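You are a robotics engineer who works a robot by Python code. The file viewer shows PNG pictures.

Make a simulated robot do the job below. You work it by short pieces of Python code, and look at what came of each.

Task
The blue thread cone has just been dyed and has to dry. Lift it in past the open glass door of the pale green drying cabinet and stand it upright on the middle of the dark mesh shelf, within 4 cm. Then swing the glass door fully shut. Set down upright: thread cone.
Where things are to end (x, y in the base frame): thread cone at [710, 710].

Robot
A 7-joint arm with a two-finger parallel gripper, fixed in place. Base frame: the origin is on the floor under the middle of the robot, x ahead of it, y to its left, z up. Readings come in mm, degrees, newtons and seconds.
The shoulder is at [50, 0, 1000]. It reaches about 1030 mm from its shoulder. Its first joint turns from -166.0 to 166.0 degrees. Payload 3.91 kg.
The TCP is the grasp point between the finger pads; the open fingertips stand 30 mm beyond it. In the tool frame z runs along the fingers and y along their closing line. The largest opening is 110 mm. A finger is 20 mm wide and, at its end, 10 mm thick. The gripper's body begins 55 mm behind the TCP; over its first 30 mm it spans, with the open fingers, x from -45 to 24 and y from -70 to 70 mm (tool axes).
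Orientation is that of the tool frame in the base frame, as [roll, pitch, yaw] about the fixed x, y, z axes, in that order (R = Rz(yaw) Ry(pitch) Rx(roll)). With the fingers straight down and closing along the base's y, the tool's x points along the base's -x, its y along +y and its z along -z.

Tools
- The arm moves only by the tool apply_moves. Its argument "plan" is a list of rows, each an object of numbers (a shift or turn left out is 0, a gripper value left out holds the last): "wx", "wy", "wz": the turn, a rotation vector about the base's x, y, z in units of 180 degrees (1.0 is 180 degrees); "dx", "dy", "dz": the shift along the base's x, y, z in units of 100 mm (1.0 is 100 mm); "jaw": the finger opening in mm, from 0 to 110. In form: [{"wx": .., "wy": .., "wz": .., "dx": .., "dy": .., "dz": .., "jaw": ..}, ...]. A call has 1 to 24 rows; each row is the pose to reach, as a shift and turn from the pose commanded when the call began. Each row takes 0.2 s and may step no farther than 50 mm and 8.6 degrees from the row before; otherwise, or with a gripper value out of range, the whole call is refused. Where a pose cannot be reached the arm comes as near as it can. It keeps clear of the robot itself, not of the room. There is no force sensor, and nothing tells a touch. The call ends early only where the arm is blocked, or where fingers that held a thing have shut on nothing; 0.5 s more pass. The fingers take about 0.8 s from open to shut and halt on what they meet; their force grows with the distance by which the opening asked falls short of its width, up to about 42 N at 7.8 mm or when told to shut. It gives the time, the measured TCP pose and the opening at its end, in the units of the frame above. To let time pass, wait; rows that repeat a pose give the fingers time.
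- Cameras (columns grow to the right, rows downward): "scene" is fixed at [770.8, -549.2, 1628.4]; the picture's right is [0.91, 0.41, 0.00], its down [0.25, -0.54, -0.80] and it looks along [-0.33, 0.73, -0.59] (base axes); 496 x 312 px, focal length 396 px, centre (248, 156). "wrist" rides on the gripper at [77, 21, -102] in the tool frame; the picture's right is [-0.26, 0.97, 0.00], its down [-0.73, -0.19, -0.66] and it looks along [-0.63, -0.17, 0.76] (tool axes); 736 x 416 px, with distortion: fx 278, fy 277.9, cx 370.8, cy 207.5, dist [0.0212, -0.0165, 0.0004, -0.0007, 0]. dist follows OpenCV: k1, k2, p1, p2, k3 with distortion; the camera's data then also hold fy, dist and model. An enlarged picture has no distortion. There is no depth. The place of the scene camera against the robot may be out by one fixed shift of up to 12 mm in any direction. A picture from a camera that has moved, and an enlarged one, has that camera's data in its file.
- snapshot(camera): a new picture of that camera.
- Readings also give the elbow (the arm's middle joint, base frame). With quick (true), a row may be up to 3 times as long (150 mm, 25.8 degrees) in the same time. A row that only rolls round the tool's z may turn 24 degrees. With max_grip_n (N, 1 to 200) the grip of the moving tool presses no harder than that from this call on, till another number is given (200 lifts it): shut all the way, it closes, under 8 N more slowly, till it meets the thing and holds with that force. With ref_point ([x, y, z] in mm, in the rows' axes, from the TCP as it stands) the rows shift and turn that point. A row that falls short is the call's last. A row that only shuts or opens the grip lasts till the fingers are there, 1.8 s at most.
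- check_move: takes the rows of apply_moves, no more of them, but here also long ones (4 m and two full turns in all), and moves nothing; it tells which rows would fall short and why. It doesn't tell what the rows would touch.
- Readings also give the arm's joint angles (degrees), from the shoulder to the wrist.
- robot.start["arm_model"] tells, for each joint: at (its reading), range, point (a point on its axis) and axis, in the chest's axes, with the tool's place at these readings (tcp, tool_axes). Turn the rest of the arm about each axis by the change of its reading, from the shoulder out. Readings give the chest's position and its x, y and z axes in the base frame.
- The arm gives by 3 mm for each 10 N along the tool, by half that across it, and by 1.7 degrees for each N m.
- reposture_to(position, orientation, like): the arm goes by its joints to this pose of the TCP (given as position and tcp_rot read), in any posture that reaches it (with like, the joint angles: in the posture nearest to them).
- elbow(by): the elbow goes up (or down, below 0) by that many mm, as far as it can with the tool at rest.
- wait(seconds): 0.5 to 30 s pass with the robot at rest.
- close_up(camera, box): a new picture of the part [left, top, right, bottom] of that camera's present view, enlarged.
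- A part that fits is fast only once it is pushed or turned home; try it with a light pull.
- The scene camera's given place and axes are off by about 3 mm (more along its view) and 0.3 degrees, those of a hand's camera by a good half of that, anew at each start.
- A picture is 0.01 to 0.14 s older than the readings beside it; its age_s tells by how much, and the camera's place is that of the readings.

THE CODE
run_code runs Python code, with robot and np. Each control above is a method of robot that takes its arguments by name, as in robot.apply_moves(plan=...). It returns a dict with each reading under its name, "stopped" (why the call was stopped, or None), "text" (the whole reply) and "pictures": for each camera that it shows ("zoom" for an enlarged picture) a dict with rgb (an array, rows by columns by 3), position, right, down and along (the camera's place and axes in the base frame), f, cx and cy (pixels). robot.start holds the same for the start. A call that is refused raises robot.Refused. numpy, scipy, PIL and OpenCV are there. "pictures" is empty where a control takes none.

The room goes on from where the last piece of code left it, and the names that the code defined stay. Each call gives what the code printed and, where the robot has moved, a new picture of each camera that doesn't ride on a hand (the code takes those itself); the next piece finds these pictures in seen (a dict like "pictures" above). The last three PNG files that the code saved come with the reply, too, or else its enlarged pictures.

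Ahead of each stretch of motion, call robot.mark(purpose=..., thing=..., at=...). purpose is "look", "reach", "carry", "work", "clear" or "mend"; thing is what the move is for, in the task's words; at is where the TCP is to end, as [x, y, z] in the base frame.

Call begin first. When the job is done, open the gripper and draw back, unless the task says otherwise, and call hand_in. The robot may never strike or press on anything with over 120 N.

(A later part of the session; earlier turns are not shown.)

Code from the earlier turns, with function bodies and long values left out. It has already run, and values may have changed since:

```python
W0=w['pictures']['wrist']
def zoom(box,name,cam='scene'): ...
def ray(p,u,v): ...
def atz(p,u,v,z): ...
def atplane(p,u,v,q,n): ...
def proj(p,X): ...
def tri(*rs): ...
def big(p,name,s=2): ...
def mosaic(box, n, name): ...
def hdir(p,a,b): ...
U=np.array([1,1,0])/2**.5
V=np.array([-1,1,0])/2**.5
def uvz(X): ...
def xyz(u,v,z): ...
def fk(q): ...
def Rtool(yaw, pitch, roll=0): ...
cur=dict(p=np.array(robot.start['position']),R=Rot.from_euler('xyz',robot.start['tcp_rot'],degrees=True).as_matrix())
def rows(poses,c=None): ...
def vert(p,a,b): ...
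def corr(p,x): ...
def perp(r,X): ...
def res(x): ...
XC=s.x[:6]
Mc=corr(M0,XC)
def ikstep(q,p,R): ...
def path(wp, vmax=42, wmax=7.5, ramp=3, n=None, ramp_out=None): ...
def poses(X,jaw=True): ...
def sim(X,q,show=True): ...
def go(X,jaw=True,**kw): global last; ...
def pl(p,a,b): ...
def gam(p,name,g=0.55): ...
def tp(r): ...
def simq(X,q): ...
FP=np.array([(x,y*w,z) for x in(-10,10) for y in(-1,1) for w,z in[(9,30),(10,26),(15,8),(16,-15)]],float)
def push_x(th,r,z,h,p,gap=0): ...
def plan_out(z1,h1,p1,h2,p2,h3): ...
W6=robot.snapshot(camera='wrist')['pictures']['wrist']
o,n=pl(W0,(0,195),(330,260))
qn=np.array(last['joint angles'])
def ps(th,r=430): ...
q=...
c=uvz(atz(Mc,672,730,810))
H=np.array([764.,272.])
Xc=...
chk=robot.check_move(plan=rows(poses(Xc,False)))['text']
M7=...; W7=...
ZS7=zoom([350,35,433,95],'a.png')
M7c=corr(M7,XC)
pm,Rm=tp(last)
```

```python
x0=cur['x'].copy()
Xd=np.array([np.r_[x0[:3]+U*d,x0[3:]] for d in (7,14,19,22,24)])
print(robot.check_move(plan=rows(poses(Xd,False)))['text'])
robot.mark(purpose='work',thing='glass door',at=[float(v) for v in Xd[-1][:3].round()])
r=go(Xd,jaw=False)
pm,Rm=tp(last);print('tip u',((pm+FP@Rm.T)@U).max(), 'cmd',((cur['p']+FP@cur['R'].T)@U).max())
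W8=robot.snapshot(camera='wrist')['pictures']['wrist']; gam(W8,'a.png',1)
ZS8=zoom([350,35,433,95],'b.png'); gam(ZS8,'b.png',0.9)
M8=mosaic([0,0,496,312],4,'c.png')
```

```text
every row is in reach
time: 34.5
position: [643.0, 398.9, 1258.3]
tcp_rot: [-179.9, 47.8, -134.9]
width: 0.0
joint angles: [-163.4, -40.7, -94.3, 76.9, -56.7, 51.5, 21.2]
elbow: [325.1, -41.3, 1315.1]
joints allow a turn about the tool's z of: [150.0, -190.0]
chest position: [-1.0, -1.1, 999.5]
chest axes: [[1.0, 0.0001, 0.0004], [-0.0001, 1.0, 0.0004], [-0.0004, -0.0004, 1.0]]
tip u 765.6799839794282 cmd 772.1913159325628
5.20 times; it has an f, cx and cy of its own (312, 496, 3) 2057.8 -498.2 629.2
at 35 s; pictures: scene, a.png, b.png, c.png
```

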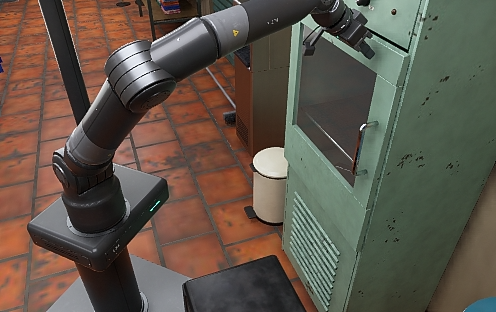

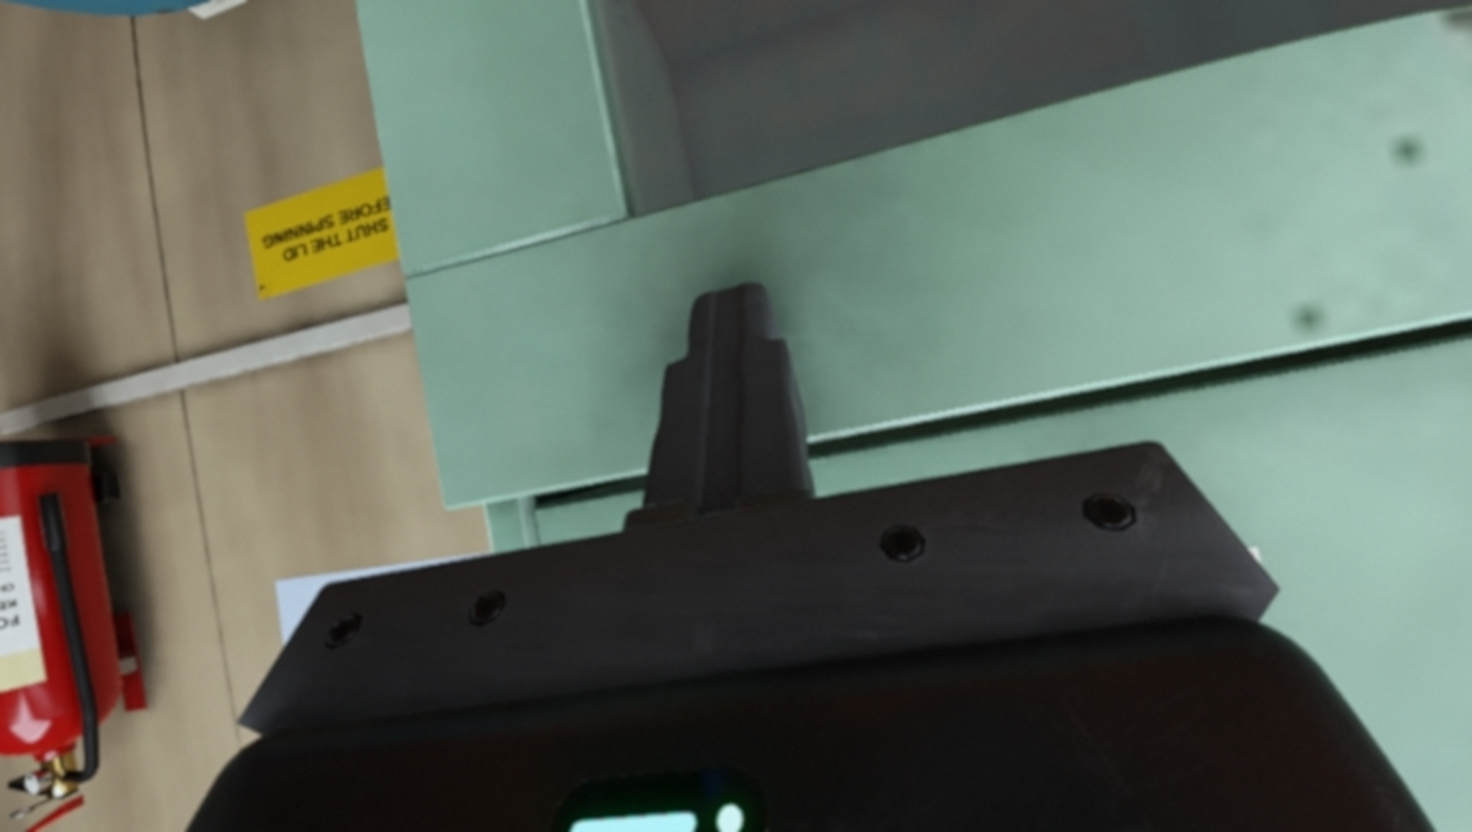

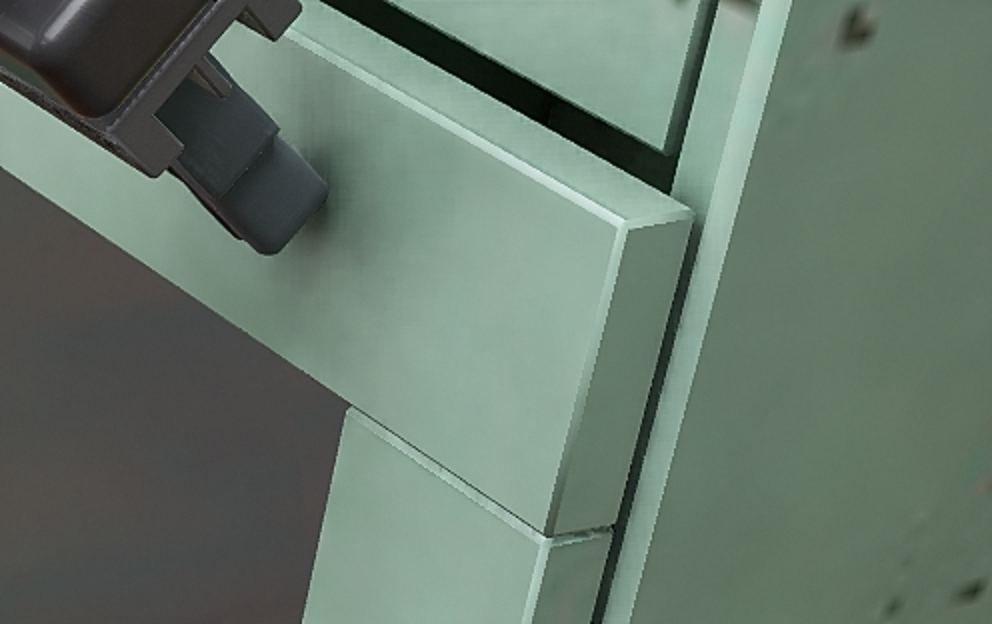

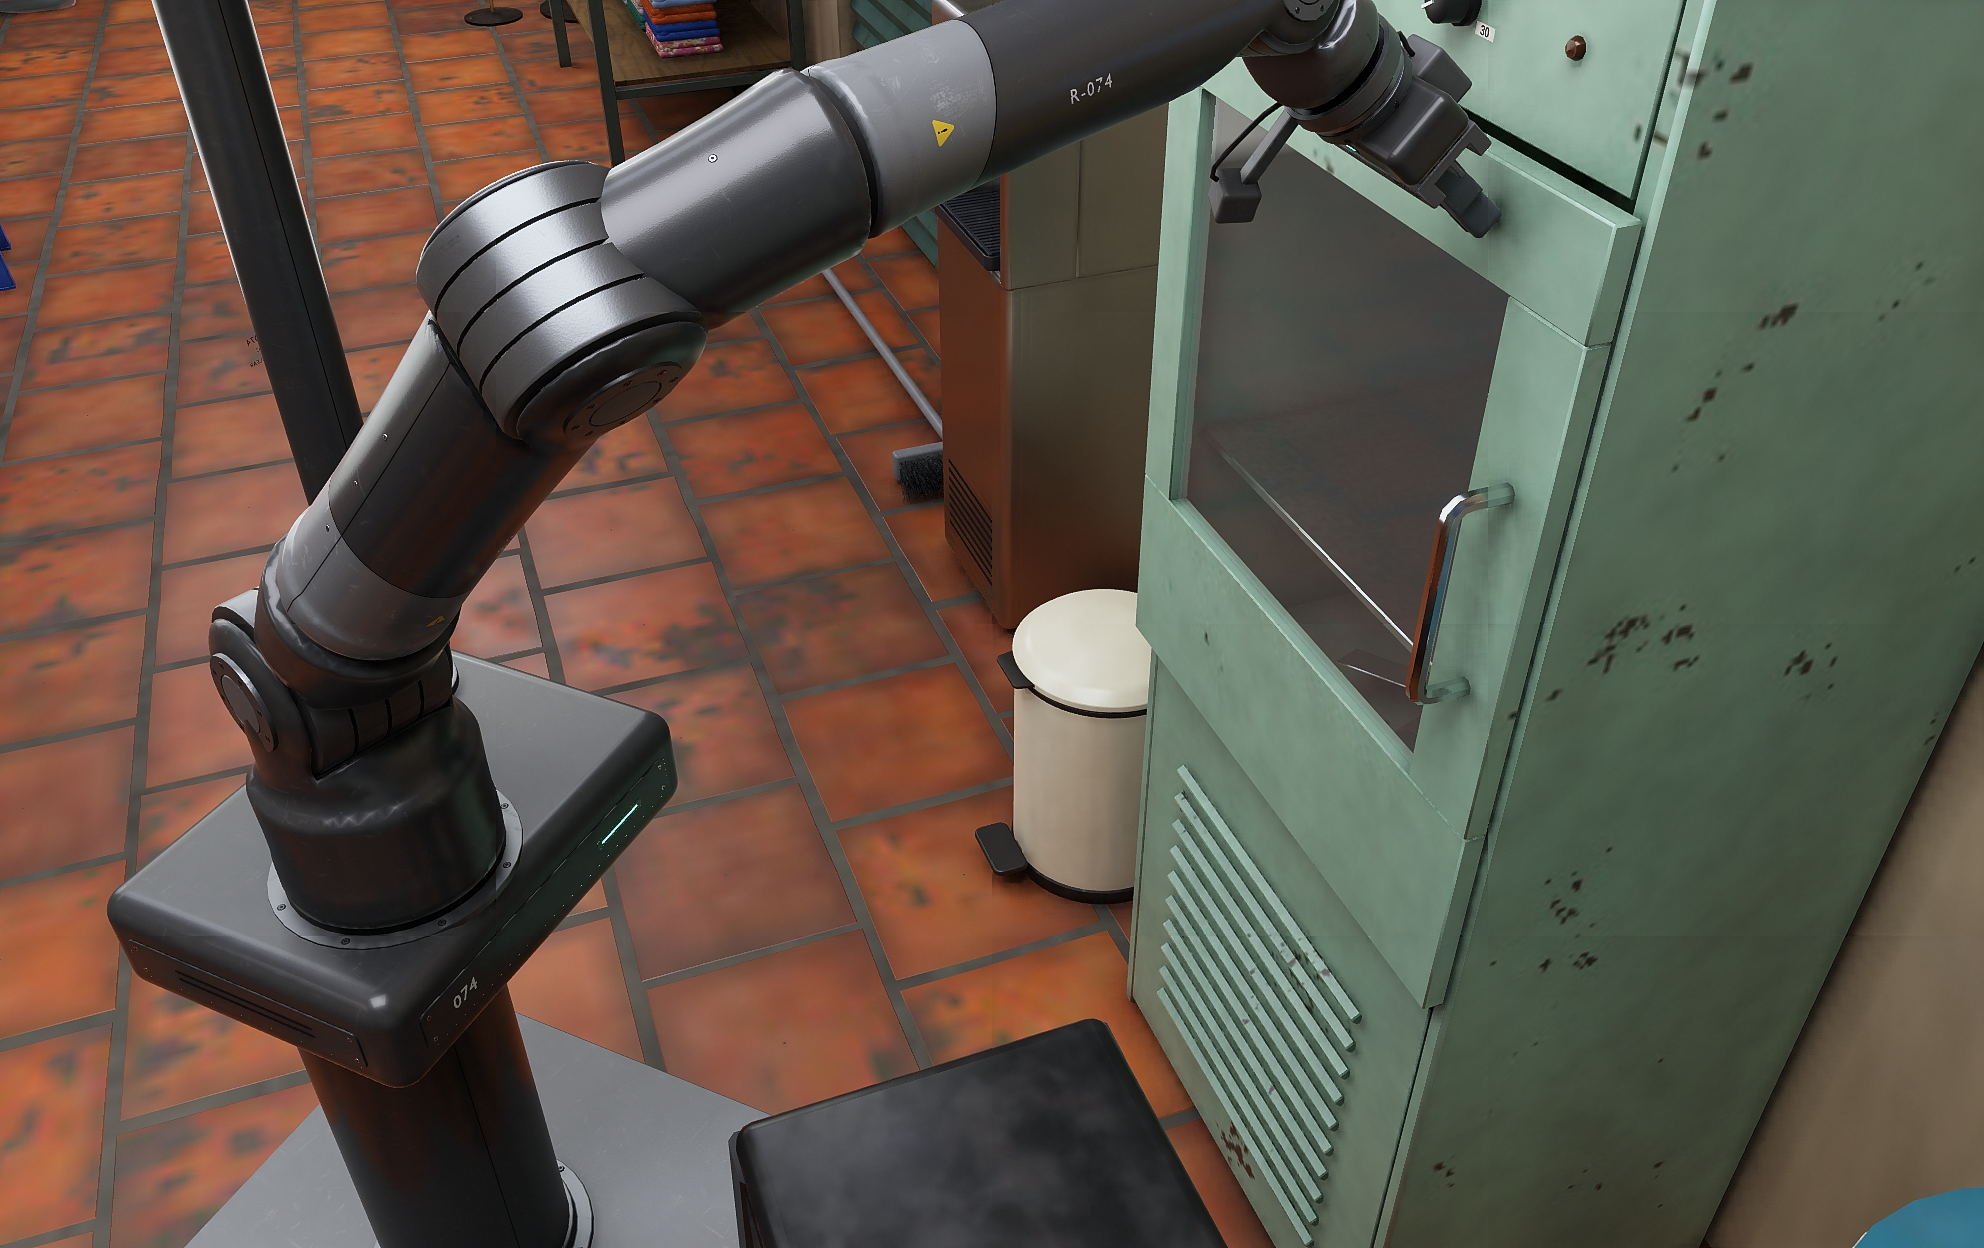

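```python
M8c=corr(M8,XC)
a=hdir(W8,(631/2,217/2),(1470/2,6/2)); b=hdir(M8c,(1138,626),(1424,1008)); print('door dir',a,b,'sill',hdir(Mc,(1165,640),(1432,995)))
if abs(b-134.6)<0.6:
    Xe=path([cur['x'],[*xyz(705,-171,1258),45,41.3,10],[*xyz(590,-165,1215),45,41.3,110]],vmax=35)
    print(robot.check_move(plan=rows(poses(Xe)))['text'])
    robot.mark(purpose='clear',thing='glass door',at=[float(v) for v in Xe[-1][:3].round()])
    r=go(Xe)
    W9=robot.snapshot(camera='wrist')['pictures']['wrist']; 
    c=proj(W9,[[714,712,910]])[0]; print(c)
    ZW9=zoom([c[0]-106,max(0,c[1]-60),c[0]+106,max(0,c[1]-60)+120],'a.png','wrist'); print(proj(ZW9,[[714,712,850],[714,712,968]]))
    ZS9=zoom([350,35,433,95],'b.png'); gam(ZS9,'b.png',0.9)
    gam(W9,'c.png',0.9)
```

```text
door dir 134.4502407997531 134.8915964100312 sill 134.57500148461824
every row is in reach
time: 36.4
position: [535.2, 298.6, 1215.0]
tcp_rot: [180.0, 48.8, -134.8]
width: 109.7
joint angles: [-128.8, -35.6, -72.1, 107.8, -55.4, 40.1, 29.1]
elbow: [223.9, -157.5, 1345.6]
joints allow a turn about the tool's z of: [200.0, -210.0]
chest position: [-0.7, -0.8, 999.5]
chest axes: [[1.0, 0.0001, -0.0001], [-0.0001, 1.0, 0.0], [0.0001, 0.0, 1.0]]
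[461.2  21.8]
3.46 times; it has an f, cx and cy of its own (416, 736, 3) 963.0 55.2 717.7
[[344.7 -29.9]
 [388.6 182.2]]
5.20 times; it has an f, cx and cy of its own (312, 496, 3) 2057.8 -498.2 629.2
at 36 s; pictures: scene, a.png, b.png, c.png
```

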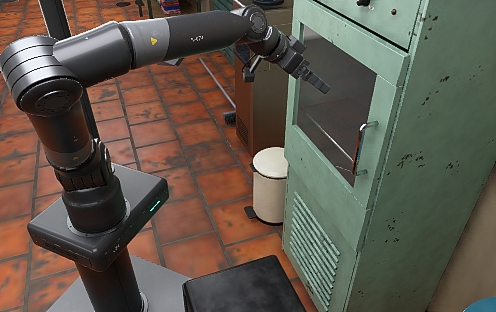

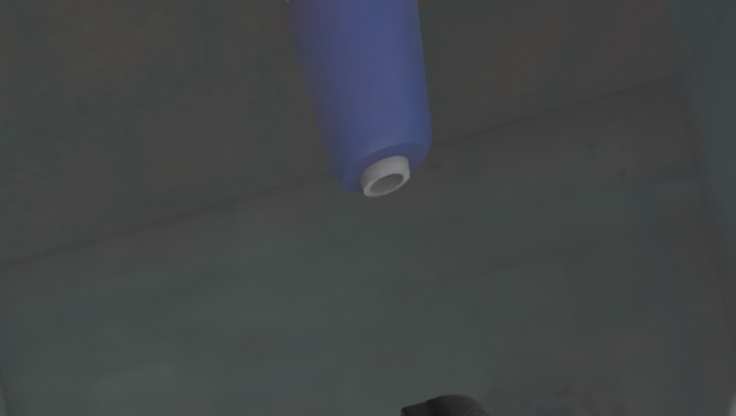

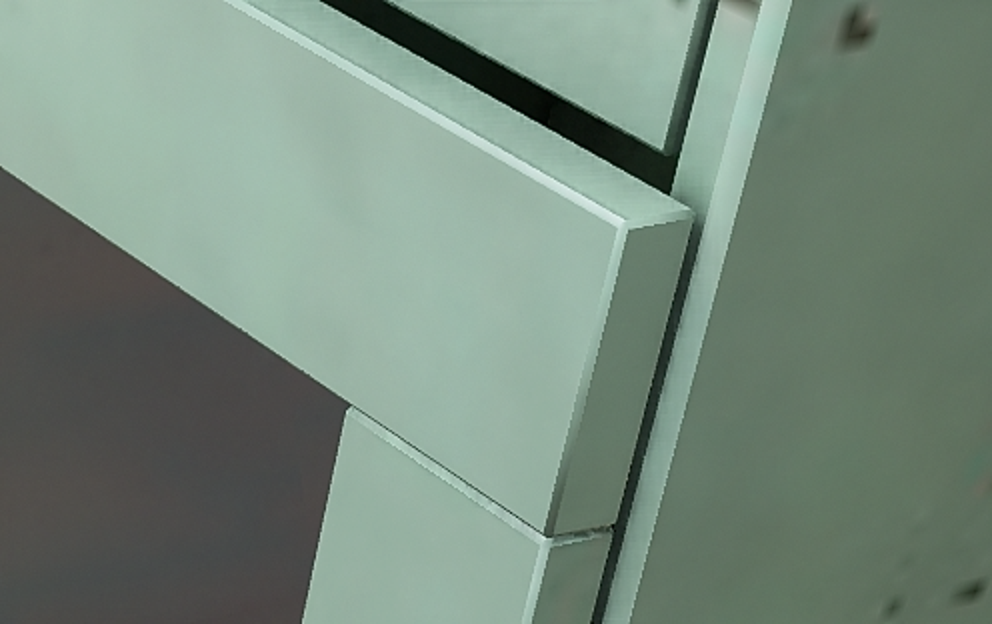

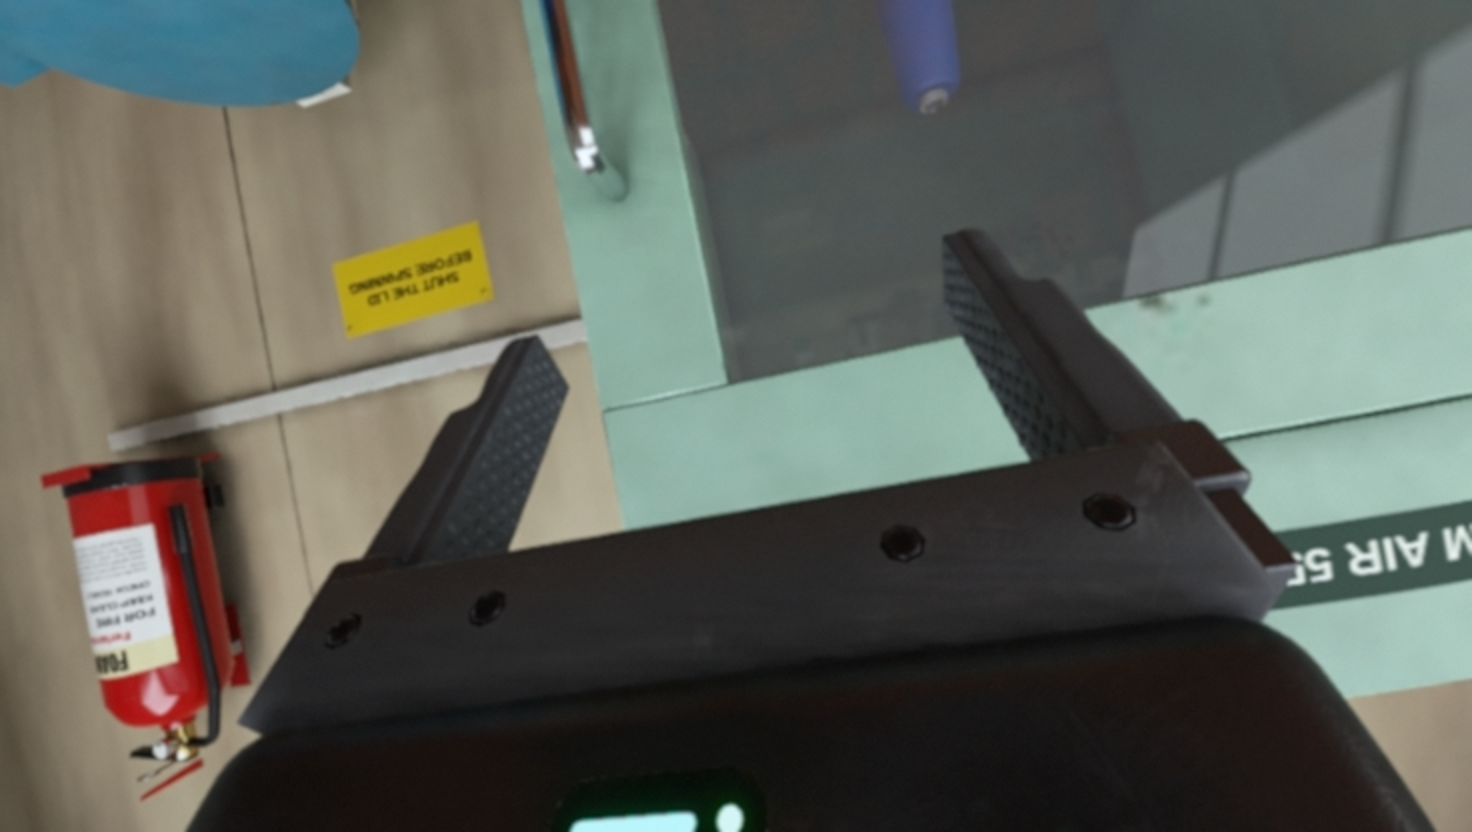

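Request:
hand_in()

```text
Handed in.
```

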